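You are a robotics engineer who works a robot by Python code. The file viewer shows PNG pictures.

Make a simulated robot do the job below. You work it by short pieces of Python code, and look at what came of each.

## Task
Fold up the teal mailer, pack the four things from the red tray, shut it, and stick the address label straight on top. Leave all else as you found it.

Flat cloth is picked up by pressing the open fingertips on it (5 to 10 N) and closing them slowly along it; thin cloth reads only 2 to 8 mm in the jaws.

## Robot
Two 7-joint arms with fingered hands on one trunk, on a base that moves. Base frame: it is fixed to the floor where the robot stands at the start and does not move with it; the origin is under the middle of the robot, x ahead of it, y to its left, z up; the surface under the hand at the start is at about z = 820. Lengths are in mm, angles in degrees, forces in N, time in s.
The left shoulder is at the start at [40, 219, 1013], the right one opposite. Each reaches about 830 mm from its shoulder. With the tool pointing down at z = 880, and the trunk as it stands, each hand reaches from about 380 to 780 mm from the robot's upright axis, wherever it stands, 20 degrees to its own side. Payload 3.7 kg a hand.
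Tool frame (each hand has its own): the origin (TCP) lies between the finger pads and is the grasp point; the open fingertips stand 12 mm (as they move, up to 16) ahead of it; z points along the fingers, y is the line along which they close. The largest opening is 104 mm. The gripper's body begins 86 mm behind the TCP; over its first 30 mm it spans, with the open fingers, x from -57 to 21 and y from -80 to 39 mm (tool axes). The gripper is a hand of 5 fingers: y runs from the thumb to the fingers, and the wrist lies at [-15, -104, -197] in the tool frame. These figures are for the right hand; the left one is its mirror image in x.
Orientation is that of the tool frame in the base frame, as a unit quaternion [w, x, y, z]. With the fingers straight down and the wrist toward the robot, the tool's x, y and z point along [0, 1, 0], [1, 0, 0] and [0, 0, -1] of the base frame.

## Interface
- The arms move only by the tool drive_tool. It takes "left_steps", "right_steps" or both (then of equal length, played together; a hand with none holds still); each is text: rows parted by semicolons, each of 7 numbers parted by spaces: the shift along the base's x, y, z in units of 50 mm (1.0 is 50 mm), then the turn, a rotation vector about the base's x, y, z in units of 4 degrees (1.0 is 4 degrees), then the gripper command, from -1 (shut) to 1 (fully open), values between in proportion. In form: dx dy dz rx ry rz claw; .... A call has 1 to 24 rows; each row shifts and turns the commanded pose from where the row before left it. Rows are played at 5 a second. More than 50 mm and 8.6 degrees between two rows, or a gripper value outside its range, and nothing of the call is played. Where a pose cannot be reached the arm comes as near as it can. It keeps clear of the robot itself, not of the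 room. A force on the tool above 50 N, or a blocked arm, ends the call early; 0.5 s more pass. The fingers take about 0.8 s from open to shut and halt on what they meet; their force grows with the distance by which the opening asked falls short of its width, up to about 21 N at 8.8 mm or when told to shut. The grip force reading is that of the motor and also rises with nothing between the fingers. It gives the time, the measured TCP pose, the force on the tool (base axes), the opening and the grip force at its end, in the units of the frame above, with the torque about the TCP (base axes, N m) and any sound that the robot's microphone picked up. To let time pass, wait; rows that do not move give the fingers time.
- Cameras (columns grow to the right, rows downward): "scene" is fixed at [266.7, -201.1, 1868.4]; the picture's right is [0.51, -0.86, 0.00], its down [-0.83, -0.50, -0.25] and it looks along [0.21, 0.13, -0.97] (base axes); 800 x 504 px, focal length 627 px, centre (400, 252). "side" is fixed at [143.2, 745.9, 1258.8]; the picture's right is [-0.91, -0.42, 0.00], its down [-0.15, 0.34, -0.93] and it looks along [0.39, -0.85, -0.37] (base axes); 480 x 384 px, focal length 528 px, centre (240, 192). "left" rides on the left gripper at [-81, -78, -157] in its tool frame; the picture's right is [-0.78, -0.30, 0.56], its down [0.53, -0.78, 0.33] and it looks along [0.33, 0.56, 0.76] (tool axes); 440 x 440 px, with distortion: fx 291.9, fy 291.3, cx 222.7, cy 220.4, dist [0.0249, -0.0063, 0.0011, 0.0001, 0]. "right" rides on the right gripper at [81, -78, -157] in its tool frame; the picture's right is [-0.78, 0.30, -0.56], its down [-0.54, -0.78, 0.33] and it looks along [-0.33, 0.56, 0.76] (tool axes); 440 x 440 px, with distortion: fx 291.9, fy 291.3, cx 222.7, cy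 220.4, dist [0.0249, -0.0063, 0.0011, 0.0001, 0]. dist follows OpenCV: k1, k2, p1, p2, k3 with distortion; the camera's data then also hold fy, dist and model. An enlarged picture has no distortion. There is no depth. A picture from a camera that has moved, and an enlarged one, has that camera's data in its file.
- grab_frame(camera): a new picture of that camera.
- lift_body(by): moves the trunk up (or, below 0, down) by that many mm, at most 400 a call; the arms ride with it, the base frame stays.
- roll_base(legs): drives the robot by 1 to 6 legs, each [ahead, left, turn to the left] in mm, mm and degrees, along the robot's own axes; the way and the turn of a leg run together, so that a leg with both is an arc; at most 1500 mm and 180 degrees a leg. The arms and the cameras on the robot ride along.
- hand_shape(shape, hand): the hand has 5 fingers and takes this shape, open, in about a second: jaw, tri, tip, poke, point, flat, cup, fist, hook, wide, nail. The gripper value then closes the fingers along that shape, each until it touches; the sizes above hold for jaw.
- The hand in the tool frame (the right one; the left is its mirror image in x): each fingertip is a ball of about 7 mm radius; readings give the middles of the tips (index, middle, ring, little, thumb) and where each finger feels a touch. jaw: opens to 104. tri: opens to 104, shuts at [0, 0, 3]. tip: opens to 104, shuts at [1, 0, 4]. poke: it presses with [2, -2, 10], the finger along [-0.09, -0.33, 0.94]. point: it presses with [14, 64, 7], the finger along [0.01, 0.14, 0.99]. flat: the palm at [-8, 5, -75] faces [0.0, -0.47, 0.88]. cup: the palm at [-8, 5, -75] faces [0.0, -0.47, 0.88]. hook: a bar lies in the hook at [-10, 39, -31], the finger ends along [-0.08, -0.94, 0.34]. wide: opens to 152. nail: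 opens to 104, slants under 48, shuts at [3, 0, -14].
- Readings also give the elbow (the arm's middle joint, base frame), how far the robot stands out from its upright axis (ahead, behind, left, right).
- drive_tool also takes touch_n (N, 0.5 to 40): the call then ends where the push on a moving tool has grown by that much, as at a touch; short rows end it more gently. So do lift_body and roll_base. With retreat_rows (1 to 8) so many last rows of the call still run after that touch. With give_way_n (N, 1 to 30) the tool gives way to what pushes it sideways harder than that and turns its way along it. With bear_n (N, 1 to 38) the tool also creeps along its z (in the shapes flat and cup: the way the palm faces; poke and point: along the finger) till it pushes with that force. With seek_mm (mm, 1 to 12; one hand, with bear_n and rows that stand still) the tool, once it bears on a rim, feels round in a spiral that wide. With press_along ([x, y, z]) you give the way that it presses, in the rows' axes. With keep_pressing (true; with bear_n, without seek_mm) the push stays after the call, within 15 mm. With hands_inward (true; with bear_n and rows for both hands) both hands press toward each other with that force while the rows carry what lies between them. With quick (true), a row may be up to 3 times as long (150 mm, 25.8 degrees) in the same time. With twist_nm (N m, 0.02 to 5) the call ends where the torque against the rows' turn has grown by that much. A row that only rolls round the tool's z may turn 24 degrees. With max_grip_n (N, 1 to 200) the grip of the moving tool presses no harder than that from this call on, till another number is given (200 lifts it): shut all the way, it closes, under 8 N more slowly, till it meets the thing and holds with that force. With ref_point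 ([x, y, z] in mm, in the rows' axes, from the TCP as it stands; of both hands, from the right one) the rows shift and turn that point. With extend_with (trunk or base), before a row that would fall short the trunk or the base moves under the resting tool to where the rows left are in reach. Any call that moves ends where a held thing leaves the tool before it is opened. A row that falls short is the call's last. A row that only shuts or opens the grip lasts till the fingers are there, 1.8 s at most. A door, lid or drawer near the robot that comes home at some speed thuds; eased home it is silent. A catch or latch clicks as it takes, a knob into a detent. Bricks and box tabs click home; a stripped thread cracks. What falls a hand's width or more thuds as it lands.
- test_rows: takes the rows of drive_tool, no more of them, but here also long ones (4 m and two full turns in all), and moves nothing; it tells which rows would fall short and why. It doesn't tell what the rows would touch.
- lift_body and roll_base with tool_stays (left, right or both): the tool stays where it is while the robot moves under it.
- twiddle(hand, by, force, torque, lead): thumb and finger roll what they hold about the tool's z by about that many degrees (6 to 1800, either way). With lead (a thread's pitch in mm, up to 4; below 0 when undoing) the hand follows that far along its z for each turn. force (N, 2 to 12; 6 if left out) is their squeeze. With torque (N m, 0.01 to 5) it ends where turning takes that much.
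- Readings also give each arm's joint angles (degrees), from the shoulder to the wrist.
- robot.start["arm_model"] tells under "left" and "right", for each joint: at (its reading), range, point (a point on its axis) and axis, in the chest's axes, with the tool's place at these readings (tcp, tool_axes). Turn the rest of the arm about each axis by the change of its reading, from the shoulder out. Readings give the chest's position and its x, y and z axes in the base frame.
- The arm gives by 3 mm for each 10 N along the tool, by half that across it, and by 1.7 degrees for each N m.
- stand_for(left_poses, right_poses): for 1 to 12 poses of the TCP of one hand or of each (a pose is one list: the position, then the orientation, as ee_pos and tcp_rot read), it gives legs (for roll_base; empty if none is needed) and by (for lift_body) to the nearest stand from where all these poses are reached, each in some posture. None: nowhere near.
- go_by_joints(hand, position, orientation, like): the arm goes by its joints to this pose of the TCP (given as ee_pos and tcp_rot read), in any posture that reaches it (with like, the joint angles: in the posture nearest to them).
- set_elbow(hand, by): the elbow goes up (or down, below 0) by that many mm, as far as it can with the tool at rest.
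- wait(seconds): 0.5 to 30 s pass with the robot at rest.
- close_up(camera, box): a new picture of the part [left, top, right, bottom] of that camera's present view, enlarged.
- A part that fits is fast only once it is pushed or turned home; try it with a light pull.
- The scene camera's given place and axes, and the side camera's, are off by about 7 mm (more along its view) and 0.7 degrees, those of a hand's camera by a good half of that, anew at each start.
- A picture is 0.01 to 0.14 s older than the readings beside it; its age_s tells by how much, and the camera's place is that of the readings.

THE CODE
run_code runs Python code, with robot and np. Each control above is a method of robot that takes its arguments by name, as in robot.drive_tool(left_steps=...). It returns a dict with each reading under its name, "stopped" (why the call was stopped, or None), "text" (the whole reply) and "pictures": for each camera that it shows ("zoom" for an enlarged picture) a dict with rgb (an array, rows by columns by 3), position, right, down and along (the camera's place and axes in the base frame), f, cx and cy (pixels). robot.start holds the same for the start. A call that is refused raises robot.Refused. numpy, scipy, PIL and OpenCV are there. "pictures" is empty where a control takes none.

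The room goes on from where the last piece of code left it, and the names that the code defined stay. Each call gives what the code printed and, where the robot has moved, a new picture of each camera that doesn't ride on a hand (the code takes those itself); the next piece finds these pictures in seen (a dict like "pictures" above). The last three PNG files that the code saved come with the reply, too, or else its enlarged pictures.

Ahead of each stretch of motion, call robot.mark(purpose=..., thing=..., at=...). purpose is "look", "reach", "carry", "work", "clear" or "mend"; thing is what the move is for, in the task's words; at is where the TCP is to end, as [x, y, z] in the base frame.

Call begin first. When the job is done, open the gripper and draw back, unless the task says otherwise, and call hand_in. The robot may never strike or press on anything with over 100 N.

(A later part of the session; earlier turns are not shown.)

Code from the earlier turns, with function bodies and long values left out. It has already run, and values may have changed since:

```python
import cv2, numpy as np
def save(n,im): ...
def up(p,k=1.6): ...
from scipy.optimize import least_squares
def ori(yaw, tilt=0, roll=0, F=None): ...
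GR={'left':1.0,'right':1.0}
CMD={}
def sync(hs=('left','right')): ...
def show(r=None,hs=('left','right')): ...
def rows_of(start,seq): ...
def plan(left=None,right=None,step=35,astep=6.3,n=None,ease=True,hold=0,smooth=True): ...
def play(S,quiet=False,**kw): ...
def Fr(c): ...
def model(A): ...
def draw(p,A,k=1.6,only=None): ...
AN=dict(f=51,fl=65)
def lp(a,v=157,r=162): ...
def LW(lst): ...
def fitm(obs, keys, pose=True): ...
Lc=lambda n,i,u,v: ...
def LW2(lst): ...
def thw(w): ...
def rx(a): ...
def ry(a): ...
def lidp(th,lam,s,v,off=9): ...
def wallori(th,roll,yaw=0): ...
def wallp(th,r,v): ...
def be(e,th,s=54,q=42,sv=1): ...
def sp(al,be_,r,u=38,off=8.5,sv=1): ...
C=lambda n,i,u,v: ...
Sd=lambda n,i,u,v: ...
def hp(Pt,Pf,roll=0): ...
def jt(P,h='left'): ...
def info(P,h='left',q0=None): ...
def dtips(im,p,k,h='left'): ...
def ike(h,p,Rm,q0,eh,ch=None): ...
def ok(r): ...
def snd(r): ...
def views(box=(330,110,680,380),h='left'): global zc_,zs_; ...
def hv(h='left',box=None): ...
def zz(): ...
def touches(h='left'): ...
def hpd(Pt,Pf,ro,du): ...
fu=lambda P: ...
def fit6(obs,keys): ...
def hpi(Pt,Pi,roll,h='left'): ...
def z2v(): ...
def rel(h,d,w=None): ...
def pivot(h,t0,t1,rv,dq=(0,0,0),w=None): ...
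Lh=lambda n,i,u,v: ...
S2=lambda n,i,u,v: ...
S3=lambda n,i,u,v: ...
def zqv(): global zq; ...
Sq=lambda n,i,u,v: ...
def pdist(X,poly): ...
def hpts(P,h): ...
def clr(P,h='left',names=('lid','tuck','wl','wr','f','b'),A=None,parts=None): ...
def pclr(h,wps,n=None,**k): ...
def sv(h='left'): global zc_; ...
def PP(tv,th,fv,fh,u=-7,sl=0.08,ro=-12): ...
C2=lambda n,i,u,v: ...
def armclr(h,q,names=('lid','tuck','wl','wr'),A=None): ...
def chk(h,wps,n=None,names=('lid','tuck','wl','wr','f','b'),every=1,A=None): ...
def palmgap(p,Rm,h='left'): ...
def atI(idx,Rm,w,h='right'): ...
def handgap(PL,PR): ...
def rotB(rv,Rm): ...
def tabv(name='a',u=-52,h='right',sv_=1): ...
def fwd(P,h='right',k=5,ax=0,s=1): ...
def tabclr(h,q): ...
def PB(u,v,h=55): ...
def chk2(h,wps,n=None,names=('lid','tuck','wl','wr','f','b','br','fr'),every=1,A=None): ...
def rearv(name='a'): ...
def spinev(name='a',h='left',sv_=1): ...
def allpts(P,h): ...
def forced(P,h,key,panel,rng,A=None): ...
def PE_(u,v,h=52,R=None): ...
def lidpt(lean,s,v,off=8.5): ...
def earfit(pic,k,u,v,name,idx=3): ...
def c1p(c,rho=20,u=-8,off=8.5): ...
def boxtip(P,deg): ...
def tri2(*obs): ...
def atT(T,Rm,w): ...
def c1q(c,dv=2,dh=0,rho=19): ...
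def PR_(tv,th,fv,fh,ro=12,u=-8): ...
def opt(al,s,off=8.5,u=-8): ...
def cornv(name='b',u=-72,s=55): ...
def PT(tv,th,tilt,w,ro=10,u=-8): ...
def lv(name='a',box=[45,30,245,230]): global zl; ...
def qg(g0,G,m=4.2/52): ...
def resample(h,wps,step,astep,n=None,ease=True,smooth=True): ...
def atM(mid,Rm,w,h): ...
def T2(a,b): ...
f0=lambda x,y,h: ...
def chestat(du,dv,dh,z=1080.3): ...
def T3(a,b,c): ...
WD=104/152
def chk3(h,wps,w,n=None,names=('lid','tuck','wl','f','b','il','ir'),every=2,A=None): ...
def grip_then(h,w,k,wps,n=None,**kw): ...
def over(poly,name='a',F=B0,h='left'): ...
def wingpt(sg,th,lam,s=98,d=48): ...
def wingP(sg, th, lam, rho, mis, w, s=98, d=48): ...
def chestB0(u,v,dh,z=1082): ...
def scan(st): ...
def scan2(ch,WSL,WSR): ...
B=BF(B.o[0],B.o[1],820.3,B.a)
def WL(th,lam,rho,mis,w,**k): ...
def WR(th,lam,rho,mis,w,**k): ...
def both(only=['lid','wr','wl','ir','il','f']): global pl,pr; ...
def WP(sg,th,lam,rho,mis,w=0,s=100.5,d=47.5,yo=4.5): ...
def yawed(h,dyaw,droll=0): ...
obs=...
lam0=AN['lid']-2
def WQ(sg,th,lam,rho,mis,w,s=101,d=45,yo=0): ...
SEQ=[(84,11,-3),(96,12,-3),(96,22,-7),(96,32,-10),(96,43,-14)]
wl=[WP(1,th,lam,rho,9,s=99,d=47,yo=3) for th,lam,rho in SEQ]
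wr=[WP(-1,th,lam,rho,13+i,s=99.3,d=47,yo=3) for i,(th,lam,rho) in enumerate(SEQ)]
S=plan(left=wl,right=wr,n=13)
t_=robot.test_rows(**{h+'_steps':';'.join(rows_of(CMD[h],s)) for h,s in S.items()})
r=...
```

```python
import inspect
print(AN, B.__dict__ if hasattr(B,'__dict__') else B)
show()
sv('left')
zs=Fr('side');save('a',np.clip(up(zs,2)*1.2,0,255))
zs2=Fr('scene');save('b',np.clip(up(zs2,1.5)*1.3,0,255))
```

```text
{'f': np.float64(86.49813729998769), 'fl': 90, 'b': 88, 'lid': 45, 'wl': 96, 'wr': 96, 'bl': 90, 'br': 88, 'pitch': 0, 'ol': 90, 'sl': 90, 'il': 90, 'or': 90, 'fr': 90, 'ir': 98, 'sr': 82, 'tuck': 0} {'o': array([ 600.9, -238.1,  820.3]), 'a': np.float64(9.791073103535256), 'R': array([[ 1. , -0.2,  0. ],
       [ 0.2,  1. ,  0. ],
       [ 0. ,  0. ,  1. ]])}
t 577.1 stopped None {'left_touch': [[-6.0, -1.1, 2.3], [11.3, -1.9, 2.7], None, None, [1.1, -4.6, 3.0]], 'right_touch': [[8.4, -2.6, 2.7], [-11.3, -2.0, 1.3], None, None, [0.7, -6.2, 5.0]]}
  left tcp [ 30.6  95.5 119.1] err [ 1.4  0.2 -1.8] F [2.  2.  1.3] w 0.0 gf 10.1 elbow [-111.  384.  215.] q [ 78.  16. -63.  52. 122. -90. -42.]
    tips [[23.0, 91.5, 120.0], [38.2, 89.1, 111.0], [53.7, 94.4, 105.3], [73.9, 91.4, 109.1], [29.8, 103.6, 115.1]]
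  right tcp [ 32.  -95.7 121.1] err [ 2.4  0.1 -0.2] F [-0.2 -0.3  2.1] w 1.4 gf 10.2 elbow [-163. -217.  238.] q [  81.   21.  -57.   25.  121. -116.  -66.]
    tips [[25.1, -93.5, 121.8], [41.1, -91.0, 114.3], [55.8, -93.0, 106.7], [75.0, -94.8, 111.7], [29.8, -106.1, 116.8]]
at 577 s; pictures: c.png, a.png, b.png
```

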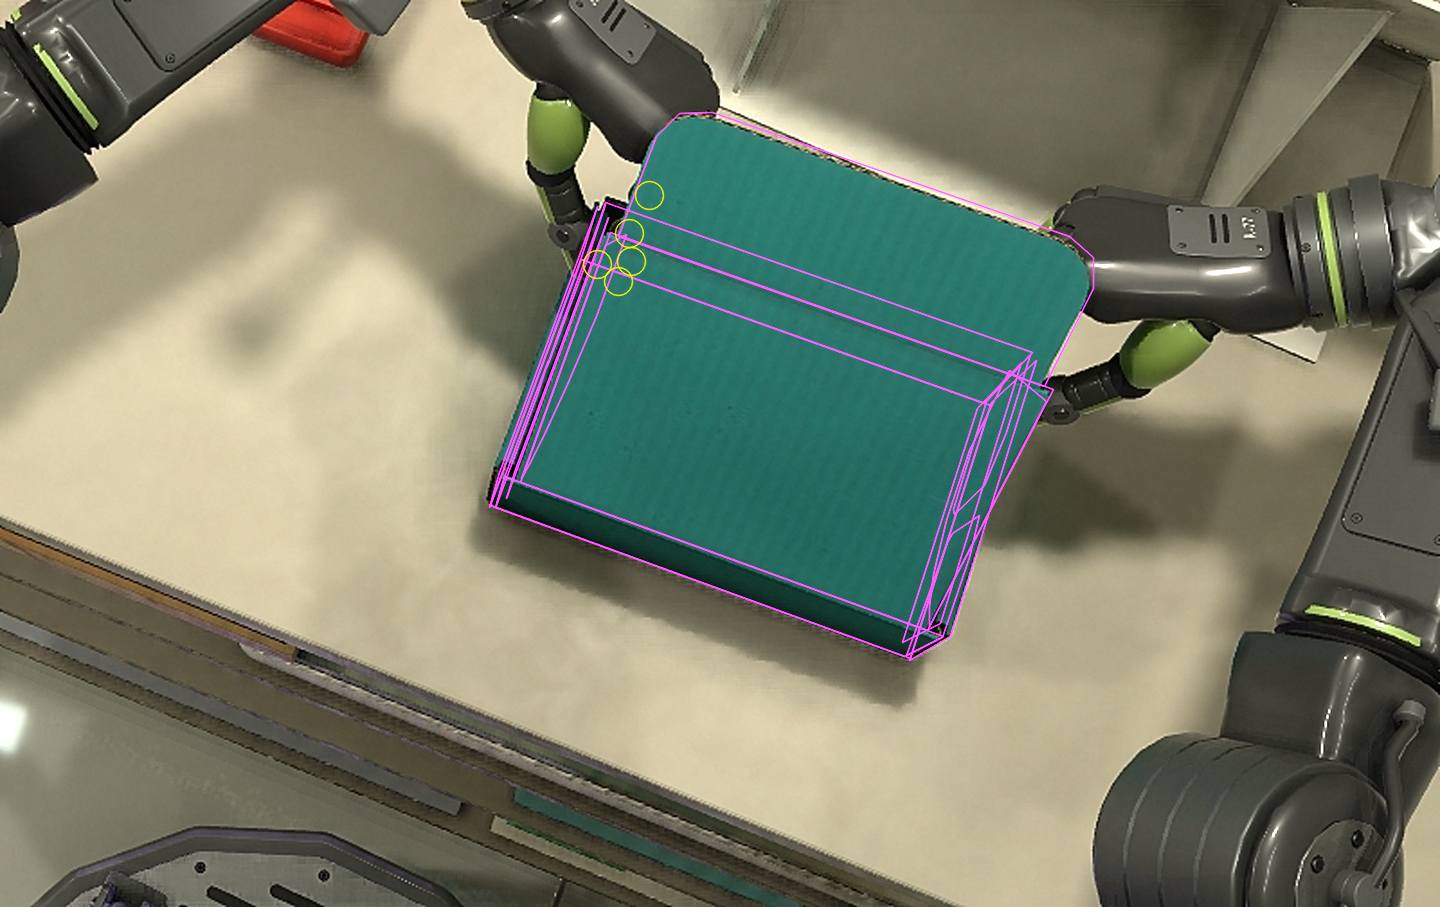

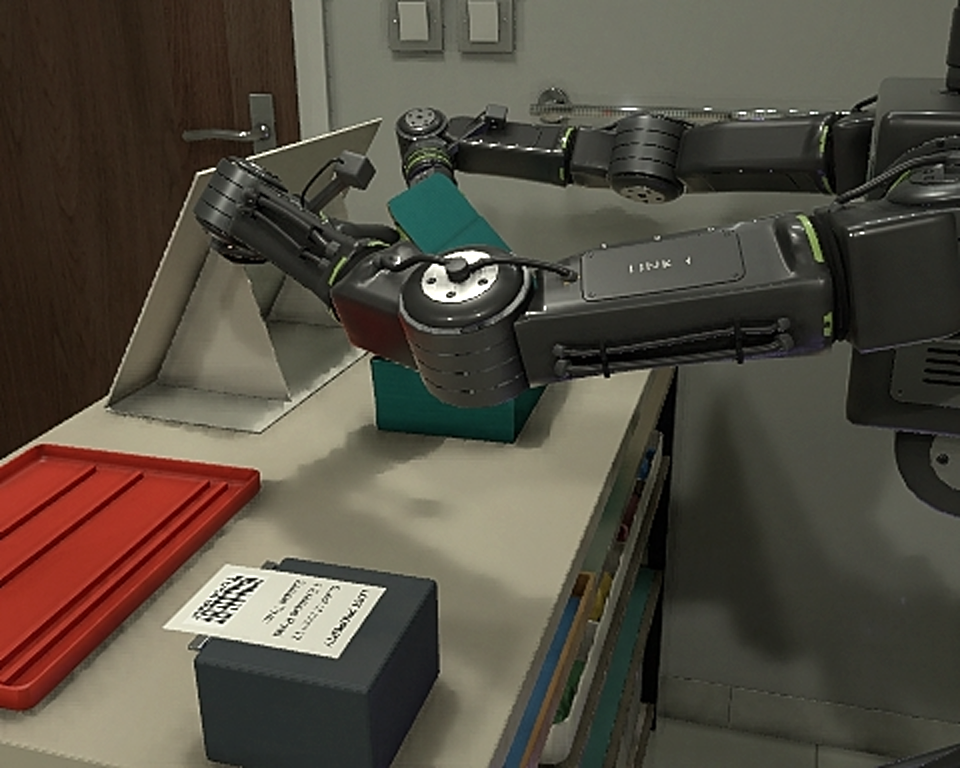

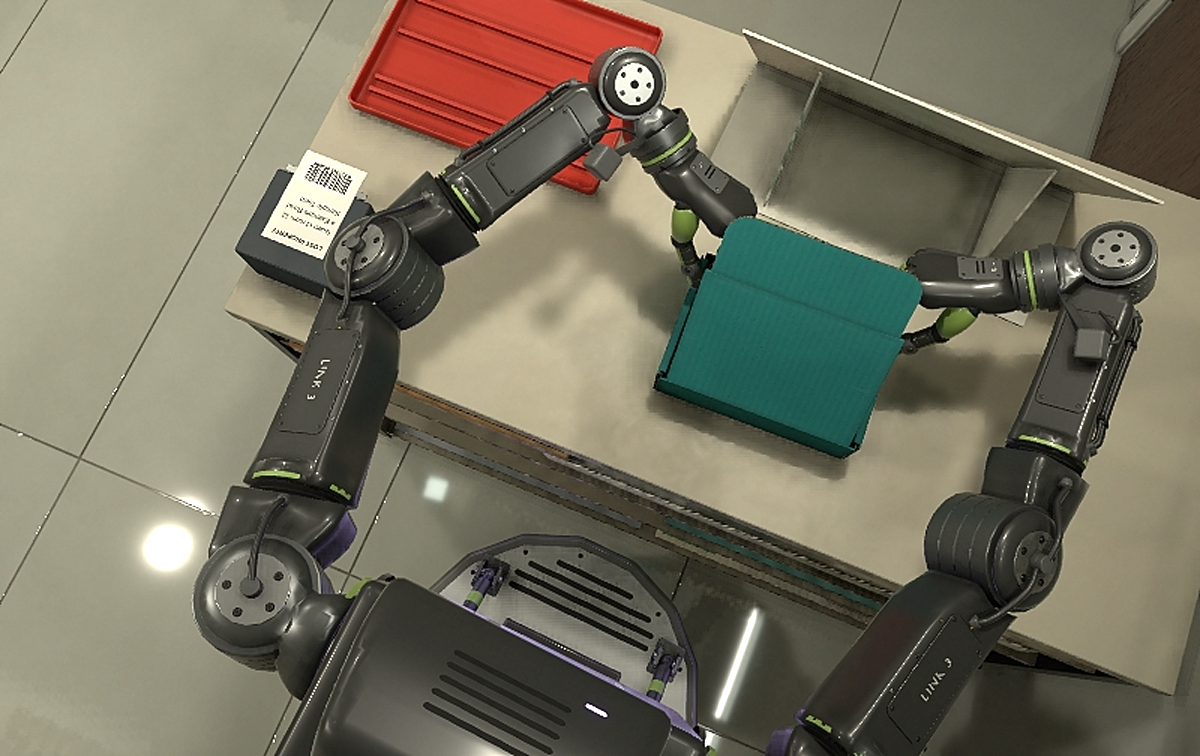

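```python
pL=B.l(CMD['left'][0]);print(pL,GR,WD)
M=model(AN);print('lid',M['lid'].round(1).tolist());print('tuck',M['tuck'].round(1).tolist());print('wl',M['wl'].round(1).tolist())
wpsL=[(B.w(pL+[3,4,2]),yawed('left',3),26*WD),(B.w(pL+[27,10,17]),yawed('left',16,-2)),(B.w([60,160,150]),yawed('left',32,-10)),
 (B.w([15,150,205]),ori(-38,2,-8),60*WD),(B.w([-5,60,232]),ori(-14,2,-6),78*WD),(B.w([0,0,238]),ori(0,2,-5),78*WD)]
chk3('left',wpsL[:3],26,every=1)
print()
chk3('left',wpsL,70,every=1)
S=plan(left=wpsL)['left'];print(len(S),[round(x[2],2) for x in S])
print(robot.test_rows(left_steps=';'.join(rows_of(CMD['left'],S[:24])))['text'])
print([handgap((p,R,70),(CMD['right'][0],CMD['right'][1],0)) for p,R,g in S[-3:]])
```

```text
[ 29.3  95.3 120.9] {'left': -1.0, 'right': -1.0} 0.6842105263157895
lid [[-74.3, 102.6, 77.1], [21.3, 102.6, 179.6], [21.3, -102.6, 179.6], [-74.3, -102.6, 77.1]]
tuck [[21.3, 98.5, 179.6], [55.7, 98.0, 216.5], [64.6, 92.0, 226.0], [68.3, 79.0, 230.1], [68.3, -79.0, 230.1], [64.6, -92.0, 226.0], [55.7, -98.0, 216.5], [21.3, -98.5, 179.6]]
wl [[-72.5, 102.6, 79.0], [-61.4, 101.2, 71.4], [-44.3, 99.5, 66.4], [-16.8, 97.5, 68.1], [17.4, 95.7, 78.6], [49.5, 95.7, 113.0], [16.8, 102.6, 174.8]]
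0 [ 32.  99. 122.] [(3, 'palm', 'tuck'), (10, 'fing', 'wl')] (123, 'tuck') elb [-141.  316.  216.] [78, 18, -63, 54, 122, -88, -40] e0
1 [ 38. 101. 126.] [(4, 'palm', 'tuck'), (8, 'fing', 'wl')] (129, 'tuck') elb [-144.  327.  216.] [77, 20, -63, 57, 121, -84, -37] e0
2 [ 49. 102. 132.] [(9, 'fing', 'wl'), (9, 'palm', 'tuck')] (137, 'tuck') elb [-146.  335.  218.] [78, 21, -63, 59, 120, -81, -34] e0
3 [ 56. 106. 138.] [(14, 'fing', 'wl'), (14, 'palm', 'tuck')] (145, 'tuck') elb [-150.  350.  219.] [78, 24, -63, 63, 118, -77, -29] e0
4 [ 58. 116. 142.] [(14, 'fing', 'wl'), (19, 'palm', 'tuck')] (155, 'tuck') elb [-158.  372.  221.] [78, 28, -63, 70, 115, -72, -24] e0
5 [ 59. 130. 146.] [(20, 'fing', 'wl'), (24, 'fing', 'tuck')] (167, 'tuck') elb [-168.  392.  223.] [78, 33, -63, 76, 112, -68, -19] e0
6 [ 60. 145. 148.] [(31, 'fing', 'tuck'), (31, 'fing', 'wl')] (181, 'tuck') elb [-178.  411.  225.] [78, 36, -64, 81, 110, -66, -16] e0
7 [ 60. 160. 150.] [(39, 'fing', 'tuck'), (43, 'fing', 'wl')] (195, 'tuck') elb [-188.  427.  227.] [78, 40, -64, 85, 108, -63, -12] e0

0 [ 32.  99. 123.] [(3, 'palm', 'tuck'), (13, 'fing', 'tuck')] (123, 'tuck') elb [-141.  316.  216.] [78, 18, -63, 55, 122, -88, -40] e0
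1 [ 38. 101. 126.] [(4, 'palm', 'tuck'), (16, 'fing', 'tuck')] (129, 'tuck') elb [-144.  327.  216.] [77, 20, -63, 57, 121, -84, -37] e0
2 [ 47. 102. 131.] [(8, 'palm', 'tuck'), (20, 'fing', 'tuck')] (136, 'tuck') elb [-145.  334.  218.] [78, 21, -63, 59, 120, -81, -34] e0
3 [ 55. 104. 136.] [(13, 'palm', 'tuck'), (22, 'fing', 'tuck')] (143, 'tuck') elb [-148.  344.  219.] [78, 23, -63, 61, 119, -78, -31] e0
4 [ 57. 112. 140.] [(17, 'palm', 'tuck'), (21, 'fing', 'tuck')] (151, 'tuck') elb [-155.  363.  220.] [78, 27, -63, 67, 116, -74, -26] e0
5 [ 59. 131. 143.] [(25, 'fing', 'tuck'), (27, 'fing', 'wl')] (169, 'tuck') elb [-166.  388.  221.] [77, 32, -63, 74, 114, -70, -22] e0
6 [ 61. 152. 146.] [(33, 'fing', 'tuck'), (33, 'fing', 'wl')] (187, 'tuck') elb [-179.  412.  223.] [77, 37, -63, 80, 111, -67, -18] e0
7 [ 59. 160. 151.] [(35, 'fing', 'tuck'), (40, 'fing', 'wl')] (194, 'tuck') elb [-189.  428.  228.] [78, 40, -64, 86, 107, -63, -11] e0
8 [ 52. 160. 160.] [(29, 'fing', 'tuck'), (40, 'fing', 'wl')] (194, 'tuck') elb [-192.  435.  240.] [81, 42, -66, 91, 101, -62, -1] e0
9 [ 41. 159. 172.] [(21, 'fing', 'tuck'), (38, 'fing', 'lid')] (197, 'tuck') elb [-194.  440.  255.] [84, 43, -68, 97, 95, -63, 11] e0
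10 [ 28. 157. 186.] [(15, 'fing', 'tuck'), (30, 'fing', 'lid')] (203, 'tuck') elb [-193.  440.  271.] [88, 43, -69, 102, 90, -66, 22] e0
11 [ 18. 153. 199.] [(10, 'fing', 'tuck'), (27, 'fing', 'lid')] (209, 'tuck') elb [-189.  435.  287.] [92, 42, -70, 105, 85, -70, 32] e0
12 [ 14. 147. 208.] [(9, 'fing', 'tuck'), (29, 'fing', 'lid')] (212, 'tuck') elb [-184.  425.  300.] [95, 40, -72, 107, 82, -74, 40] e0
13 [ 10. 132. 215.] [(2, 'fing', 'tuck'), (32, 'fing', 'lid')] (212, 'tuck') elb [-176.  410.  311.] [97, 36, -73, 108, 78, -77, 49] e0
14 [  5. 111. 222.] [(0, 'fing', 'tuck'), (36, 'fing', 'lid')] (211, 'tuck') elb [-165.  388.  323.] [99, 32, -74, 108, 75, -80, 58] e0
15 [  0.  89. 227.] [(2, 'fing', 'tuck'), (40, 'fing', 'lid')] (211, 'tuck') elb [-156.  362.  335.] [101, 27, -75, 106, 72, -84, 66] e0
16 [ -4.  68. 231.] [(8, 'fing', 'tuck'), (42, 'fing', 'lid')] (214, 'tuck') elb [-150.  336.  346.] [103, 22, -76, 105, 71, -87, 73] e0
17 [ -6.  51. 233.] [(12, 'fing', 'tuck'), (44, 'fing', 'lid')] (217, 'tuck') elb [-146.  313.  354.] [104, 17, -77, 102, 70, -90, 79] e0
18 [ -5.  34. 235.] [(14, 'fing', 'tuck'), (46, 'fing', 'lid')] (216, 'tuck') elb [-144.  289.  361.] [106, 13, -78, 99, 69, -93, 83] e0
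19 [ -3.  17. 237.] [(15, 'fing', 'tuck'), (48, 'fing', 'lid')] (214, 'tuck') elb [-143.  265.  367.] [107, 9, -79, 95, 69, -95, 86] e0
20 [  0.   0. 238.] [(14, 'fing', 'tuck'), (50, 'fing', 'lid')] (212, 'tuck') elb [-144.  240.  372.] [107, 4, -80, 90, 68, -96, 89] e0
21 [np.float64(-0.66), np.float64(-0.66), np.float64(-0.66), np.float64(-0.66), np.float64(-0.66), np.float64(-0.66), np.float64(-0.66), np.float64(-0.66), np.float64(-0.55), np.float64(-0.46), np.float64(-0.36), np.float64(-0.27), np.float64(-0.27), np.float64(-0.14), np.float64(-0.14), np.float64(0.03), np.float64(0.03), np.float64(0.03), np.float64(0.03), np.float64(0.03), np.float64(0.03)]
every row is in reach
left fingertips at the last pose, as now bent (base frame): [[606.0, -245.0, 1052.0], [603.0, -227.0, 1051.0], [596.0, -212.0, 1053.0], [595.0, -195.0, 1064.0], [592.0, -240.0, 1053.0]]
[(102, 'fing', 'fing'), (92, 'fing', 'fing'), (82, 'fing', 'fing')]
at 577 s; pictures: scene, side
```

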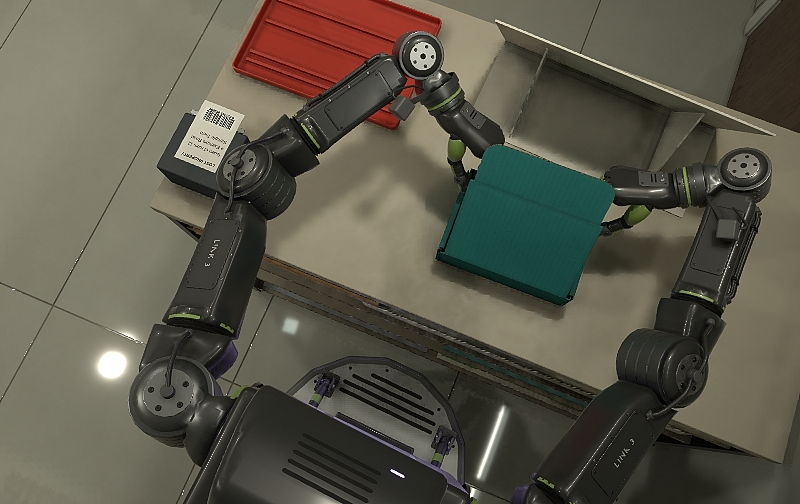

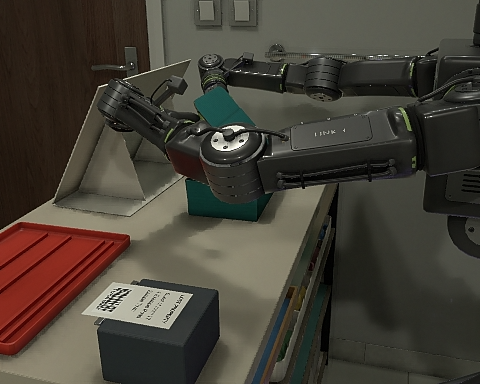

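```python
import math
def sim2(path,MyL=.135,MyT=.13,e=28,muf=.65,muw=.45,Tw=.05,fw=86.5,lam0=43,lamp=13,th0=0,thp=0,ds=.02,log=None,thmax=0):
    # path: list of (Fu,Fh,Tu,Th) finger and thumb centres
    R=math.radians;H=(-74.3,77.1);L=140.2;T=69.;lam=R(lam0);th=R(th0);lp=R(lamp);tp=R(thp);e=R(e);kL=MyL*1e3/e;kT=MyT*1e3/e
    W=(71.7+73.8*math.cos(R(fw)),1.5+73.8*math.sin(R(fw)));W0=(71.7,1.5)
    kc=1.5;kw=3.;fr={};wf=0.;out=[];path=np.array(path,float);mx=[0,0]
    def con(key,P,Q,nx,ny,pen,k,mu,s):
        # force on the flap; s = slip coordinate
        if pen<=0: fr.pop(key,None);return 0,0
        N=k*pen;s0=fr.setdefault(key,s);Ft=k*(s-s0)
        if abs(Ft)>mu*N: Ft=math.copysign(mu*N,Ft);fr[key]=s-Ft/k
        return N,Ft
    l0=lam
    for a,b in zip(path[:-1],path[1:]):
        n=max(int(np.abs(b-a).max()/ds),300)
        for i in range(n):
            f=(i+1)/n;Fu,Fh,Tu,Th=(a[0]+(b[0]-a[0])*f,a[1]+(b[1]-a[1])*f,a[2]+(b[2]-a[2])*f,a[3]+(b[3]-a[3])*f)
            for it in range(3):
                ax,ay=math.sin(lam),math.cos(lam);bx,by=math.sin(lam+th),math.cos(lam+th);K=(H[0]+L*ax,H[1]+L*ay)
                Ml=-kL*(lam-lp)+28*ax;Mt=-kT*(th-tp)+2.3*bx;Fx=Fy=0
                def app(px,py,fx,fy,tuck):
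                    return ((py-H[1])*fx-(px-H[0])*fy, ((py-K[1])*fx-(px-K[0])*fy) if tuck else 0)
                rf=None
                for key,cx,cy in(('F',Fu,Fh),('T',Tu,Th)):
                    best=None
                    for tk,(ox,oy,dx,dy,ln) in enumerate(((H[0],H[1],ax,ay,L),(K[0],K[1],bx,by,T-1.5))):
                        s=(cx-ox)*dx+(cy-oy)*dy;sc=min(max(s,0),ln);px,py=ox+sc*dx,oy+sc*dy;d=math.hypot(cx-px,cy-py)
                        if best is None or d<best[0]: best=(d,tk,px,py,s,dx,dy)
                    d,tk,px,py,s,dx,dy=best;nx,ny=(px-cx)/d,(py-cy)/d
                    N,Ft=con(key+str(tk),0,0,0,0,8.5-d,kc,muf,s)
                    tx,ty=-ny,nx
                    if tx*dx+ty*dy<0: tx,ty=-tx,-ty
                    fx,fy=N*nx+Ft*tx,N*ny+Ft*ty;m1,m2=app(px,py,fx,fy,tk);Ml+=m1;Mt+=m2;Fx+=fx;Fy+=fy
                    if key=='F': rf=s if tk else s-L;NF=N
                    else: NT=N
                s=(W[0]-K[0])*bx+(W[1]-K[1])*by;sc=min(max(s,0),T-1.5);px,py=K[0]+sc*bx,K[1]+sc*by;d=math.hypot(W[0]-px,W[1]-py);nx,ny=(px-W[0])/d,(py-W[1])/d
                NW,Ft=con('W',0,0,0,0,3-d,kw,muw,s);tx,ty=-ny,nx
                if tx*bx+ty*by<0: tx,ty=-tx,-ty
                m1,m2=app(px,py,NW*nx+Ft*tx,NW*ny+Ft*ty,1);Ml+=m1;Mt+=m2
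                px,py=K[0]+(T-1.5)*bx,K[1]+(T-1.5)*by
                if py<W[1]:
                    uw=W0[0]+(W[0]-W0[0])*(py-W0[1])/(W[1]-W0[1]);d=px-uw
                    if -3<d<0:
                        N2,Ft=con('X',0,0,0,0,3+d,kw,muw,-py);m1,m2=app(px,py,-N2,Ft,1);Ml+=m1;Mt+=m2
                wf=max(-Tw*1e3,min(Tw*1e3,wf+(lam-l0)*5000));l0=lam;Ml-=wf
                # preconditioned relaxation
                ex,ey=px-H[0],py-H[1];A11=(ex*ex+ey*ey)*7+8000;A12=(ex*(px-K[0])+ey*(py-K[1]))*7*.8;A22=T*T*7+300;det=A11*A22-A12*A12
                lam+=(A22*Ml-A12*Mt)/det*.7;th+=(A11*Mt-A12*Ml)/det*.7
                lp=min(max(lp,lam-e),lam+e);tp=min(max(tp,th-e),th+e)
            mx[0]=min(mx[0],Fx);mx[1]=min(mx[1],Fy)
        out.append([round(x,1) for x in(Fu,Fh,math.degrees(lam),math.degrees(th),rf,NF,NT,NW,Fx,Fy,px,py)])
    return out,np.round(mx,1)
def pr2(o):
    print('   Fu     Fh    lam     th     rf     NF     NT     NW     Fx     Fy   tipu   tiph')
    for r_ in o[0]: print(' '.join('%6.1f'%x for x in r_))
    print(o[1])
far=lambda P:[(u,h,-300,400) for u,h in P]
import time;t0=time.time()
pr2(sim2(far([(53,226),(60,221),(82,184),(72,143),(61,132)]),ds=.05));print(time.time()-t0)
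pr2(sim2(far([(53,226),(60,221),(96,176),(116,128),(122,85),(118,66),(106,57),(95,60),(88,72),(84,88),(76,102),(62,112),(69,86)]),ds=.05))
```

```text
Fu     Fh    lam     th     rf     NF     NT     NW     Fx     Fy   tipu   tiph
  60.0  221.0   43.0    8.1   56.1    0.7    0.0    0.0    0.8   -0.3   73.9  221.9
  82.0  184.0   55.2   10.8   48.6    1.2    0.0    0.0   -0.2   -1.4  102.4  184.7
  72.0  143.0   68.0    4.1   19.6    1.3    0.0    0.0   -0.4   -1.5  119.9  150.5
  61.0  132.0   70.9    1.2    5.5    1.2    0.0    0.0   -0.4   -1.4  122.4  143.7
[-0.4 -1.5]
0.2840573787689209
   Fu     Fh    lam     th     rf     NF     NT     NW     Fx     Fy   tipu   tiph
  60.0  221.0   43.0    8.1   56.1    0.7    0.0    0.0    0.8   -0.3   73.9  221.9
  96.0  176.0   59.3    9.9   56.2    1.0    0.0    0.0    0.9   -0.7  109.3  172.7
 116.0  128.0   74.5    9.7   56.3    0.9    0.0    0.0    0.7   -0.8  128.0  121.3
 122.0   85.0   87.2    9.8   55.7    0.9    0.0    0.0    0.5   -1.0  132.7   75.7
 118.0   66.0   88.2   25.2   54.1    3.2    0.0    3.7   -1.9   -2.6  127.8   54.8
 106.0   57.0   85.9   47.3   50.2    4.3    0.0    4.5   -4.9   -1.3  114.8   41.1
  95.0   60.0   83.2   61.5   45.0    5.2    0.0    4.4   -6.2   -0.3  103.9   38.7
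  88.0   72.0   82.3   62.5   33.0    4.8    0.0    1.5   -5.7   -0.2  103.5   40.8
  84.0   88.0   83.2   45.4   18.4    1.5    0.0    0.0   -1.7   -0.6  117.6   51.5
  76.0  102.0   81.6   37.2    8.1    0.0    0.0    0.0    0.0    0.0  123.6   65.2
  62.0  112.0   79.7   36.7    0.1    0.0    0.0    0.0    0.0    0.0  124.1   72.3
  69.0   86.0   87.9   28.5    1.2    5.5    0.0    3.9   -1.0   -5.7  126.3   52.2
[-6.2 -5.7]
at 577 s; pictures: none, as the robot has not moved
```

```python
def tk(lam,th,r,off=8.5):
    l=np.radians(lam);t=np.radians(lam+th);K=np.array([-74.3,77.1])+140.2*np.array([np.sin(l),np.cos(l)])
    return K+r*np.array([np.sin(t),np.cos(t)])+off*np.array([-np.cos(t),np.sin(t)])
def thw(lam,W=(75,75.2)):
    K=tk(lam,0,0,0);d=np.array(W)-K;return np.degrees(np.arctan2(d[0],d[1])-np.arcsin(3/np.linalg.norm(d)))-lam
for l in(88,86,84,82,80,77,74,70,66,63): print(l,round(thw(l),1),tk(l,thw(l),60).round(0),round(np.linalg.norm(np.array([75,75.2])-tk(l,0,0,0))))
def mk(r,r2=None,pen=1.5):
    P=[(53,226),tk(43,9,r)]+[tk(l,10,r) for l in(55,67,78,87)]+[tk(l,thw(l),r,8.5-pen) for l in(86,84,82,80,77,74,70)]
    P+=[tk(65,96,r,8.5-pen),tk(60,102,r,7),tk(57,112,r,7)]
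    return P
for r in(55,62):
  for kw in({},dict(muw=.65),dict(Tw=.1)):
    print(r,kw);o=sim2(far(mk(r)),ds=.05,**kw);pr2((o[0][4:],o[1]))
```

```text
88 23.3 [125.  68.] 11
86 43.5 [117.  55.] 15
84 56.2 [110.  51.] 19
82 64.7 [105.  51.] 24
80 70.8 [100.  53.] 29
77 77.4 [96. 58.] 36
74 82.3 [92. 64.] 43
70 87.3 [88. 73.] 53
66 91.4 [85. 82.] 63
63 94.1 [82. 89.] 70
55 {}
   Fu     Fh    lam     th     rf     NF     NT     NW     Fx     Fy   tipu   tiph
 121.3   86.2   86.9    9.7   55.1    0.9    0.0    0.0    0.5   -1.0  132.7   76.9
 112.4   57.3   87.7   36.8   52.9    4.6    0.0    8.0   -2.1   -4.1  121.4   44.5
 105.7   53.9   86.2   48.5   51.2    4.9    0.0    7.7   -4.8   -2.2  113.6   38.8
 100.6   54.5   84.3   57.7   50.6    4.8    0.0    5.6   -5.5   -0.7  106.8   37.9
  96.7   56.8   82.2   64.8   50.5    4.5    0.0    3.9   -5.3   -0.0  101.4   39.6
  92.4   62.1   79.7   71.2   49.0    4.3    0.0    2.6   -5.1    0.3   96.4   43.1
  89.0   68.2   76.5   77.5   49.3    3.8    0.0    1.5   -4.4    0.3   91.6   49.2
  85.1   77.0   72.3   83.6   49.5    3.5    0.0    0.9   -4.0    0.3   86.8   58.1
  77.3   86.6   67.7   90.0   48.8    7.3    0.0    3.8   -7.9    0.1   81.1   67.9
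  70.8   97.1   62.0  100.8   50.1    2.6    0.0    0.0   -2.8    0.2   69.5   78.4
  60.6  100.8   59.0  111.6   50.4    2.7    0.0    0.0   -2.8    0.2   56.9   82.8
[-9.7 -4.1]
55 {'muw': 0.65}
   Fu     Fh    lam     th     rf     NF     NT     NW     Fx     Fy   tipu   tiph
 121.3   86.2   86.9    9.7   55.1    0.9    0.0    0.0    0.5   -1.0  132.7   76.9
 112.4   57.3   87.8   36.3   52.7    4.7    0.0    8.5   -2.4   -4.1  121.7   44.5
 105.7   53.9   94.5   22.9   41.3    1.3    0.0    0.0   -1.3   -0.8  125.4   35.1
 100.6   54.5   95.5   21.3   35.7    1.2    0.0    0.0   -1.3   -0.7  125.5   33.3
  96.7   56.8   95.6   20.3   31.2    1.2    0.0    0.0   -1.2   -0.7  126.0   34.1
  92.4   62.1   95.1   17.4   26.0    0.8    0.0    0.0   -0.8   -0.5  127.7   38.8
  89.0   68.2   94.1   14.2   21.9    0.3    0.0    0.0   -0.2   -0.2  129.6   46.0
  85.1   77.0   91.5   13.8   17.6    0.1    0.0    0.0   -0.1   -0.1  131.0   55.7
  77.3   86.6   91.0   12.7    8.3    0.0    0.0    0.3    0.0    0.0  131.5   58.7
  70.8   97.1   91.0   12.7    4.5    0.0    0.0    0.3    0.0    0.0  131.5   58.7
  60.6  100.8   91.0   12.7   -5.7    0.0    0.0    0.3    0.0    0.0  131.5   58.7
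[-4.2 -4.1]
55 {'Tw': 0.1}
   Fu     Fh    lam     th     rf     NF     NT     NW     Fx     Fy   tipu   tiph
 121.3   86.2   85.8   13.4   55.3    1.2    0.0    0.0    0.0   -1.2  132.2   76.6
 112.4   57.3   87.5   37.4   53.1    4.5    0.0    7.4   -1.9   -4.2  121.1   44.5
 105.7   53.9   86.3   48.1   51.1    5.0    0.0    7.9   -5.0   -2.1  113.8   38.8
 100.6   54.5   84.5   57.0   50.2    4.9    0.0    6.1   -5.9   -0.6  107.3   37.7
  96.7   56.8   83.9   59.9   46.9    5.5    0.0    6.3   -6.5   -0.4  104.9   37.4
  92.4   62.1   83.7   60.5   40.6    6.1    0.0    5.8   -7.3   -0.4  104.5   37.7
  89.0   68.2   83.8   58.7   33.6    6.2    0.0    4.4   -7.4   -0.6  106.2   38.6
  85.1   77.0   84.1   54.3   24.1    4.9    0.0    1.2   -5.8   -0.9  110.0   41.1
  77.3   86.6   85.8   41.2    9.8    2.9    0.0    0.0   -3.2   -1.2  119.4   46.5
  70.8   97.1   84.4   34.5    1.8    0.4    0.0    0.0   -0.4   -0.2  124.3   58.1
  60.6  100.8   83.9   33.2   -3.5    0.0    0.0    0.0    0.0    0.0  125.2   61.1
[-7.4 -4.2]
62 {}
   Fu     Fh    lam     th     rf     NF     NT     NW     Fx     Fy   tipu   tiph
 128.3   85.3   86.6   10.7   62.1    0.9    0.0    0.0    0.4   -0.9  132.6   76.8
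 117.8   52.8   87.6   38.0   59.9    4.1    0.0    8.1   -1.3   -4.1  120.7   43.7
 110.2   48.6   86.2   49.5   58.2    4.5    0.0    8.3   -4.1   -2.2  112.8   38.1
 104.4   48.6   84.4   58.3   57.4    4.5    0.0    6.6   -5.1   -0.8  106.2   37.2
 100.1   50.7   82.3   65.2   57.2    4.3    0.0    4.8   -5.1    0.0  100.9   39.0
  95.4   55.7   80.5   70.1   54.2    4.5    0.0    4.0   -5.3    0.3   97.1   41.5
  91.8   61.8   77.5   76.1   54.0    4.0    0.0    2.4   -4.7    0.5   92.6   47.1
  87.8   70.5   73.2   82.6   54.3    3.6    0.0    1.4   -4.1    0.4   87.6   55.9
  79.6   80.0   68.7   89.3   53.3    7.5    0.0    4.7   -8.2    0.4   81.6   65.5
  72.9   90.4   62.9  100.3   54.9    2.4    0.0    0.0   -2.7    0.4   70.0   76.4
  62.0   93.9   59.9  111.5   55.2    2.5    0.0    0.0   -2.6    0.3   57.1   80.7
[-10.8  -4.1]
62 {'muw': 0.65}
   Fu     Fh    lam     th     rf     NF     NT     NW     Fx     Fy   tipu   tiph
 128.3   85.3   86.6   10.7   62.1    0.9    0.0    0.0    0.4   -0.9  132.6   76.8
 117.8   52.8   87.7   37.6   59.7    4.2    0.0    8.7   -1.6   -4.0  120.9   43.7
 110.2   48.6   94.9   24.5   47.1    1.3    0.0    0.0   -1.4   -0.7  124.2   31.9
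 104.4   48.6   96.3   22.6   40.7    1.2    0.0    0.0   -1.3   -0.7  124.1   28.9
 100.1   50.7   96.7   21.4   35.8    1.2    0.0    0.0   -1.2   -0.7  124.5   29.0
  95.4   55.7   96.4   18.9   29.9    0.9    0.0    0.0   -0.9   -0.6  126.0   32.5
  91.8   61.8   95.7   15.3   25.3    0.4    0.0    0.0   -0.4   -0.3  128.2   39.0
  87.8   70.5   93.4   14.1   20.6    0.2    0.0    0.0   -0.1   -0.1  130.0   48.4
  79.6   80.0   90.9   13.6   11.9    0.0    0.0    0.1   -0.0   -0.0  131.2   57.8
  72.9   90.4   91.0   12.7    3.1    0.0    0.0    0.2    0.0    0.0  131.5   58.7
  62.0   93.9   91.0   12.7   -4.2    0.0    0.0    0.2    0.0    0.0  131.5   58.7
[-2.9 -4. ]
62 {'Tw': 0.1}
   Fu     Fh    lam     th     rf     NF     NT     NW     Fx     Fy   tipu   tiph
 128.3   85.3   85.7   13.7   62.3    1.1    0.0    0.0    0.5   -1.2  132.1   76.8
 117.8   52.8   87.4   38.6   60.1    4.0    0.0    7.4   -1.0   -4.1  120.4   43.7
 110.2   48.6   86.3   49.3   58.1    4.6    0.0    8.5   -4.3   -2.1  112.9   38.0
 104.4   48.6   84.5   57.9   57.1    4.6    0.0    6.8   -5.4   -0.5  106.4   37.1
 100.1   50.7   83.7   61.7   54.3    5.1    0.0    7.0   -6.0   -0.2  103.4   37.0
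  95.4   55.7   83.2   63.6   48.5    5.7    0.0    6.8   -6.8   -0.0  101.9   37.3
  91.8   61.8   82.9   63.6   42.1    6.0    0.0    5.6   -7.2   -0.1  102.1   38.1
  87.8   70.5   83.1   60.9   32.5    5.7    0.0    3.2   -6.7   -0.4  104.5   39.4
  79.6   80.0   83.1   59.8   19.9    7.8    0.0    2.1   -9.2   -0.7  105.6   40.1
  72.9   90.4   85.3   43.4    4.8    3.6    0.0    0.0   -4.1   -1.4  118.1   46.5
  62.0   93.9   86.2   36.5   -3.1    1.1    0.0    0.0   -0.6   -1.1  122.4   49.9
[-9.2 -4.1]
at 577 s; pictures: none, as the robot has not moved
```

```python
FG=dict(mcp=(20,-78),L=(45,30,28),r=(9,8,7))
def ztip(w): return float(np.interp(w,[0,60,104,128,152],[4,5,3,-3,-13]))
def zth(w): return float(np.interp(w,[0,60,104,128,152],[3,4,2,-4,-13]))
_fc={}
def fpoly(w):
    k=round(w*2)/2
    if k not in _fc:
        def pts(x):
            P=[np.array(FG['mcp'],float)]
            for i,l in enumerate(FG['L']): a=x[0]-i*x[1];P.append(P[-1]+l*np.array([np.sin(a),np.cos(a)]))
            return np.array(P)
        s=least_squares(lambda x:pts(x)[-1]-[k/2+7,ztip(k)],[1,.6]);_fc[k]=pts(s.x)
    return _fc[k]
def hand2(Fu,Fh,tilt,w):
    c,s=math.cos(math.radians(tilt)),math.sin(math.radians(tilt));P=np.vstack([fpoly(w),[-(w/2+7),zth(w)],[0,0]]);P=P-P[3]
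    return np.c_[Fu+P[:,0]*c+P[:,1]*s,Fh+P[:,0]*s-P[:,1]*c]
def segseg(p,d,l,q,e,m):
    # closest points of two non-crossing 2D segments; returns dist,s,t
    best=None
    for t in(0,m):
        x,y=q[0]+t*e[0],q[1]+t*e[1];s=min(max((x-p[0])*d[0]+(y-p[1])*d[1],0),l);D=math.hypot(p[0]+s*d[0]-x,p[1]+s*d[1]-y)
        if best is None or D<best[0]: best=(D,s,t)
    for s in(0,l):
        x,y=p[0]+s*d[0],p[1]+s*d[1];t=min(max((x-q[0])*e[0]+(y-q[1])*e[1],0),m);D=math.hypot(q[0]+t*e[0]-x,q[1]+t*e[1]-y)
        if D<best[0]: best=(D,s,t)
    return best
def sim3(path,MyL=.135,MyT=.13,e=28,muf=.65,mum=.65,muw=.45,Tw=.05,fw=87.5,lam0=43,lamp=13,th0=0,thp=0,ds=.08,err=(0,0),stop=False,kc=1.5):
    R=math.radians;L=140.2;T=67.5;lam=R(lam0);th=R(th0);lp=R(lamp);tp=R(thp);e=R(e);kL=MyL*1e3/e;kT=MyT*1e3/e
    fr={};wf=0.;out=[];X=0.;l0=lam;mx=[0,0,0]
    HP=[hand2(p[0]+err[0],p[1]+err[1],p[2],p[3]) for p in path]
    def con(key,pen,k,mu,s):
        if pen<=0: fr.pop(key,None);return 0,0
        N=k*pen;s0=fr.setdefault(key,s);Ft=k*(s-s0)
        if abs(Ft)>mu*N: Ft=math.copysign(mu*N,Ft);fr[key]=s-Ft/k
        return N,Ft
    for j,(a,b) in enumerate(zip(HP[:-1],HP[1:])):
        n=max(int(np.abs(b-a).max()/ds),150)
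        for i in range(n):
            Q=(a+(b-a)*(i+1)/n).tolist();segs=[]
            for m in range(3):
                dx,dy=Q[m+1][0]-Q[m][0],Q[m+1][1]-Q[m][1];ln=math.hypot(dx,dy);segs.append((Q[m],(dx/ln,dy/ln),ln,FG['r'][m],muf if m==2 else mum,'PMD'[m]))
            segs.append((Q[4],(0,1),0,7,muf,'T'))
            for it in range(3):
                H=(-74.3+X,77.1);W=(X+71.7+73.8*math.cos(R(fw)),1.5+73.8*math.sin(R(fw)))
                ax,ay=math.sin(lam),math.cos(lam);bx,by=math.sin(lam+th),math.cos(lam+th);K=(H[0]+L*ax,H[1]+L*ay)
                Ml=-kL*(lam-lp)+28*ax;Mt=-kT*(th-tp)+2.3*bx;Fx=Fy=0;info={}
                def app(px,py,fx,fy,tuck): return ((py-H[1])*fx-(px-H[0])*fy, ((py-K[1])*fx-(px-K[0])*fy) if tuck else 0)
                for q,ee,ln,rr,mu,nm in segs:
                    for tk_,(o,d,l) in enumerate(((H,(ax,ay),L),(K,(bx,by),T))):
                        if nm=='T' and tk_: continue
                        D,s,t=segseg(o,d,l,q,ee,ln);pen=rr+1.5-D
                        if pen<=0: fr.pop(nm+str(tk_),None);continue
                        px,py=o[0]+s*d[0],o[1]+s*d[1];nx,ny=(px-q[0]-t*ee[0])/D,(py-q[1]-t*ee[1])/D;tx,ty=-ny,nx
                        # slip coordinate: relative tangential travel of the two surface points
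                        st=fr.get('S'+nm+str(tk_));an=math.atan2(ny,nx);af=math.atan2(ee[1],ee[0]);ab=math.atan2(d[1],d[0])
                        wrap=lambda x:(x+math.pi)%(2*math.pi)-math.pi
                        if st is None or nm+str(tk_) not in fr: sl=0
                        else: sl=st[0]+(s-st[1])*(d[0]*tx+d[1]*ty)-(t-st[2])*(ee[0]*tx+ee[1]*ty)-rr*wrap(an-af-st[3])-1.5*wrap(an-ab-st[4])
                        fr['S'+nm+str(tk_)]=(sl,s,t,wrap(an-af),wrap(an-ab))
                        N,Ft=con(nm+str(tk_),pen,kc,mu,sl);fx,fy=N*nx+Ft*tx,N*ny+Ft*ty;m1,m2=app(px,py,fx,fy,tk_);Ml+=m1;Mt+=m2;Fx+=fx;Fy+=fy
                        info[nm+'lt'[tk_]]=(round(N,1),round(s),round(ln-t))
                s=(W[0]-K[0])*bx+(W[1]-K[1])*by;sc=min(max(s,0),T);px,py=K[0]+sc*bx,K[1]+sc*by;d=math.hypot(W[0]-px,W[1]-py);nx,ny=(px-W[0])/d,(py-W[1])/d
                NW,Ft=con('W',3-d,3,muw,s);tx,ty=-ny,nx
                if tx*bx+ty*by<0: tx,ty=-tx,-ty
                m1,m2=app(px,py,NW*nx+Ft*tx,NW*ny+Ft*ty,1);Ml+=m1;Mt+=m2
                if NW: info['W']=round(NW,1)
                px,py=K[0]+T*bx,K[1]+T*by
                if py<W[1]:
                    d=px-(X+71.7+(W[0]-X-71.7)*(py-1.5)/(W[1]-1.5))
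                    if -3<d<0:
                        N2,Ft=con('X',3+d,3,muw,-py);m1,m2=app(px,py,-N2,Ft,1);Ml+=m1;Mt+=m2;info['in']=round(N2,1)
                wf=max(-Tw*1e3,min(Tw*1e3,wf+(lam-l0)*5000));l0=lam;Ml-=wf
                # mass matrix: stiff tip + stiff crease
                ex,ey=px-H[0],py-H[1];A11=(ex*ex+ey*ey)*6+L*L*1.5;A12=(ex*(px-K[0])+ey*(py-K[1]))*6;A22=T*T*6+300;det=A11*A22-A12*A12
                lam+=(A22*Ml-A12*Mt)/det*.8;th+=(A11*Mt-A12*Ml)/det*.8
                lp=min(max(lp,lam-e),lam+e);tp=min(max(tp,th-e),th+e)
                cap=.37*max(4.7-Fy,0)
                if abs(Fx)>cap: X+=(Fx-math.copysign(cap,Fx))/12
                if stop: X=max(X,-1)
            mx=[min(mx[0],Fx),max(mx[1],Fx),min(mx[2],Fy)]
        out.append((np.round(path[j+1],0).tolist(),'lam %.0f th %.0f X %.1f F %.1f %.1f tip %.0f %.0f'%(math.degrees(lam),math.degrees(th),X,Fx,Fy,px-X,py),info))
    return out,np.round(mx,1).tolist()
def pr3(o,k=0):
    for r_ in o[0][k:]: print(*r_)
    print(o[1])
def solveH(lam,th,d,w,pen=1.,penT=1.,r=None):
    # finger: tuck tip touches the distal pad d mm above the ball centre (or the ball on the face at r); thumb on the lid
    tip=tk(lam,th,67.5,0);Hh=np.array([-74.3,77.1]);nl=np.array([-np.cos(np.radians(lam)),np.sin(np.radians(lam))])
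    def res(x):
        Q=hand2(x[0],x[1],x[2],w);e_=(Q[3]-Q[2])/np.linalg.norm(Q[3]-Q[2]);n_=np.array([e_[1],-e_[0]])
        a=(Q[3]-tk(lam,th,r,8.5-pen)) if r else (Q[3]-d*e_+n_*(8.5-pen)-tip)
        return np.r_[a,(Q[4]-Hh)@nl-(8.5-penT)]
    x=least_squares(res,[tip[0]+8,tip[1]-d,10]).x;Q=hand2(*x,w);return (x[0],x[1],x[2],w),round(float((Q[4]-Hh)@[nl[1],-nl[0]]))
print([ (w,fpoly(w).round(0).tolist()) for w in(70,104,152)])
spec=[(43,0,25,140,-4,-8),(43,0,25,140,0,1),(44,12,25,140,2,1),(45,28,25,136,2.5,1),(47,45,24,130,2,1),(49,60,16,120,2,2),(51,72,6,108,2,3),(53,85,0,96,1.5,3,62),(55,98,0,84,1.5,3,56),(57,110,0,72,1.5,3,54),(62,108,0,72,1.5,3,48),(68,104,0,72,1.5,3,40)]
P=[solveH(*s) for s in spec];print([p[1] for p in P]);P=[p[0] for p in P]
t0=time.time();pr3(sim3(P));print(time.time()-t0)
```

```text
[(70, [[20.0, -78.0], [54.0, -48.0], [58.0, -19.0], [42.0, 5.0]]), (104, [[20.0, -78.0], [57.0, -52.0], [67.0, -24.0], [59.0, 3.0]]), (152, [[20.0, -78.0], [63.0, -65.0], [81.0, -41.0], [83.0, -13.0]])]
[64, 59, 57, 57, 57, 60, 67, 65, 63, 65, 65, 65]
[88.0, 212.0, 34.0, 140.0] lam 42 th -2 X 0.0 F -1.9 -6.7 tip 63 233 {'Mt': (4.0, 68, 8), 'Tl': (3.1, 59, 0)}
[96.0, 196.0, 28.0, 140.0] lam 43 th 11 X 0.0 F -4.2 -9.2 tip 75 220 {'Mt': (6.9, 68, 7), 'Tl': (3.6, 57, 0)}
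[102.0, 174.0, 20.0, 136.0] lam 43 th 28 X 0.0 F -3.9 -8.7 tip 85 202 {'Mt': (6.9, 68, 8), 'Tl': (4.4, 58, 0)}
[104.0, 147.0, 11.0, 130.0] lam 45 th 45 X 0.0 F -2.1 -7.0 tip 92 177 {'Mt': (4.7, 68, 8), 'Tl': (5.1, 57, 0)}
[100.0, 131.0, 4.0, 120.0] lam 46 th 53 X 0.0 F 1.4 -4.9 tip 94 162 {'Mt': (5.0, 68, 8), 'Tl': (7.2, 60, 0)}
[96.0, 121.0, -1.0, 108.0] lam 45 th 65 X 7.1 F 2.9 -2.4 tip 88 153 {'Mt': (5.4, 68, 8), 'Tl': (7.7, 62, 0)}
[84.0, 120.0, 0.0, 96.0] lam 41 th 68 X -0.7 F -1.7 -1.1 tip 82 161 {'Mt': (1.9, 68, 18)}
[72.0, 111.0, -4.0, 84.0] lam 41 th 77 X -0.7 F -1.9 -1.3 tip 77 152 {'Mt': (2.1, 68, 18)}
[62.0, 102.0, -9.0, 72.0] lam 41 th 82 X -0.7 F -1.8 -1.2 tip 74 147 {'Pt': (0.1, 68, 1), 'Mt': (1.7, 68, 24)}
[65.0, 97.0, -10.0, 72.0] lam 42 th 82 X -0.7 F -1.1 -1.5 tip 76 143 {'Pt': (1.0, 68, 2), 'Mt': (0.7, 68, 25)}
[68.0, 91.0, -10.0, 72.0] lam 45 th 81 X -0.7 F -1.0 -1.5 tip 80 137 {'Pt': (1.1, 68, 3), 'Mt': (0.6, 68, 26)}
[-14.5, 3.5, -9.7]
0.4500617980957031
at 577 s; pictures: none, as the robot has not moved
```

```python
spec=[(43,0,9,150,-4,-8),(43,0,9,150,.5,1),(44,12,9,150,3.5,1.5),(45,28,9,148,4,1.5),(47,45,8,140,3,2),(49,60,4,126,2,2),(51,75,0,110,2,3),(53,88,0,96,1.5,3,63),(55,100,0,84,1.5,3,60),(57,112,0,74,1.5,3,58),(62,109,0,74,1.5,3,50),(68,104,0,74,1.5,3,40)]
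P=[solveH(*s) for s in spec];print([p[1] for p in P]);P=[p[0] for p in P]
pr3(sim3(P))
def brief(o): return ' | '.join(r_[1].split(' F')[0].replace('lam ','').replace(' th ','/').replace(' X ',' x') for r_ in o[0][2::2])+' '+str(o[1])
for kw in(dict(err=(2,0)),dict(err=(-2,0)),dict(err=(0,2)),dict(err=(0,-2)),dict(err=(2,2)),dict(err=(-2,-2)),dict(muf=.45,mum=.3),dict(MyT=.18),dict(MyT=.09),dict(Tw=.1),dict(Tw=.01),dict(kc=3),dict(stop=True)):
    print(kw,brief(sim3(P,**kw)))
```

```text
[57, 52, 49, 47, 49, 57, 64, 63, 64, 62, 62, 62]
[79.0, 228.0, 41.0, 150.0] lam 41 th -2 X 0.0 F 1.2 -4.3 tip 61 234 {'Tl': (3.8, 52, 0)}
[88.0, 212.0, 35.0, 150.0] lam 43 th 7 X 0.0 F -2.5 -7.4 tip 73 223 {'Dt': (4.9, 68, 18), 'Tl': (3.2, 49, 0)}
[98.0, 190.0, 28.0, 148.0] lam 44 th 24 X 0.0 F -3.7 -8.5 tip 85 204 {'Dt': (6.1, 68, 19), 'Tl': (4.0, 47, 0)}
[103.0, 164.0, 19.0, 140.0] lam 45 th 40 X 0.0 F -0.2 -5.4 tip 93 181 {'Dt': (4.9, 68, 19), 'Tl': (5.0, 49, 0)}
[102.0, 143.0, 10.0, 126.0] lam 47 th 51 X 0.0 F 2.2 -3.0 tip 95 162 {'Dt': (4.3, 68, 19), 'Tl': (5.6, 57, 0)}
[96.0, 124.0, 2.0, 110.0] lam 47 th 69 X 5.4 F 2.6 -1.9 tip 89 144 {'Dt': (4.3, 68, 19), 'Tl': (6.0, 60, 0)}
[83.0, 117.0, -1.0, 96.0] lam 45 th 82 X 6.2 F 3.5 -4.7 tip 79 136 {'Dt': (5.9, 68, 19), 'Tl': (11.0, 59, 0)}
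[72.0, 106.0, -7.0, 84.0] lam 45 th 94 X 8.6 F 3.8 -5.3 tip 70 124 {'Dt': (5.2, 68, 19), 'Tl': (11.4, 58, 0)}
[61.0, 98.0, -11.0, 74.0] lam 47 th 103 X 8.6 F 3.3 -7.6 tip 62 115 {'Dt': (4.8, 68, 19), 'Tl': (12.6, 56, 0)}
[64.0, 95.0, -10.0, 74.0] lam 41 th 89 X 4.5 F -0.7 -0.4 tip 70 139 {'Mt': (0.7, 68, 23)}
[68.0, 91.0, -9.0, 74.0] lam 42 th 87 X 4.5 F -0.2 -0.8 tip 72 139 {'Pt': (0.7, 68, 4)}
[-3.8, 3.8, -9.0]
{'err': (2, 0)} 46/20 x0.0 | 49/49 x0.0 | 46/80 x5.6 | 42/89 x3.8 | 43/84 x3.8 [-4.1, 3.9, -8.2]
{'err': (-2, 0)} 42/28 x0.0 | 46/54 x0.0 | 44/83 x6.1 | 46/104 x8.4 | 42/89 x4.2 [-3.7, 3.7, -9.4]
{'err': (0, 2)} 42/23 x0.0 | 46/48 x0.0 | 43/78 x6.0 | 40/87 x3.7 | 42/85 x3.7 [-4.5, 3.9, -10.0]
{'err': (0, -2)} 44/24 x0.0 | 46/57 x3.5 | 43/88 x12.2 | 46/108 x14.2 | 41/92 x9.9 [-5.5, 3.6, -11.5]
{'err': (2, 2)} 44/17 x0.0 | 47/45 x0.0 | 43/65 x-3.3 | 43/80 x-3.3 | 46/77 x-3.3 [-22.3, 3.8, -9.2]
{'err': (-2, -2)} 42/32 x0.0 | 45/61 x3.5 | 44/90 x10.3 | 46/110 x12.3 | 41/92 x8.1 [-4.8, 3.5, -11.7]
{'muf': 0.45, 'mum': 0.3} 44/24 x0.0 | 47/51 x0.0 | 46/67 x-6.7 | 43/78 x-6.7 | 46/76 x-6.7 [-8.4, 3.4, -8.4]
{'MyT': 0.18} 45/21 x-0.1 | 48/50 x-0.2 | 47/67 x-8.2 | 47/77 x-11.1 | 48/71 x-11.5 [-10.1, 3.4, -8.6]
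{'MyT': 0.09} 43/26 x0.0 | 45/58 x4.2 | 43/87 x11.5 | 45/108 x13.5 | 41/91 x9.4 [-3.2, 3.5, -9.2]
{'Tw': 0.1} 44/28 x0.0 | 48/55 x0.0 | 46/85 x6.3 | 47/107 x8.7 | 44/88 x4.7 [-3.6, 3.6, -8.3]
{'Tw': 0.01} 44/23 x0.0 | 47/51 x0.0 | 45/80 x5.1 | 40/88 x3.3 | 43/86 x3.3 [-4.5, 4.0, -8.6]
{'kc': 3} 43/27 x-0.1 | 43/65 x8.3 | 42/92 x14.5 | 45/112 x16.2 | 41/94 x11.4 [-7.7, 4.8, -18.5]
{'stop': True} 44/24 x0.0 | 47/51 x0.0 | 45/82 x6.2 | 47/103 x8.6 | 42/87 x4.5 [-3.8, 3.8, -9.0]
at 577 s; pictures: none, as the robot has not moved
```

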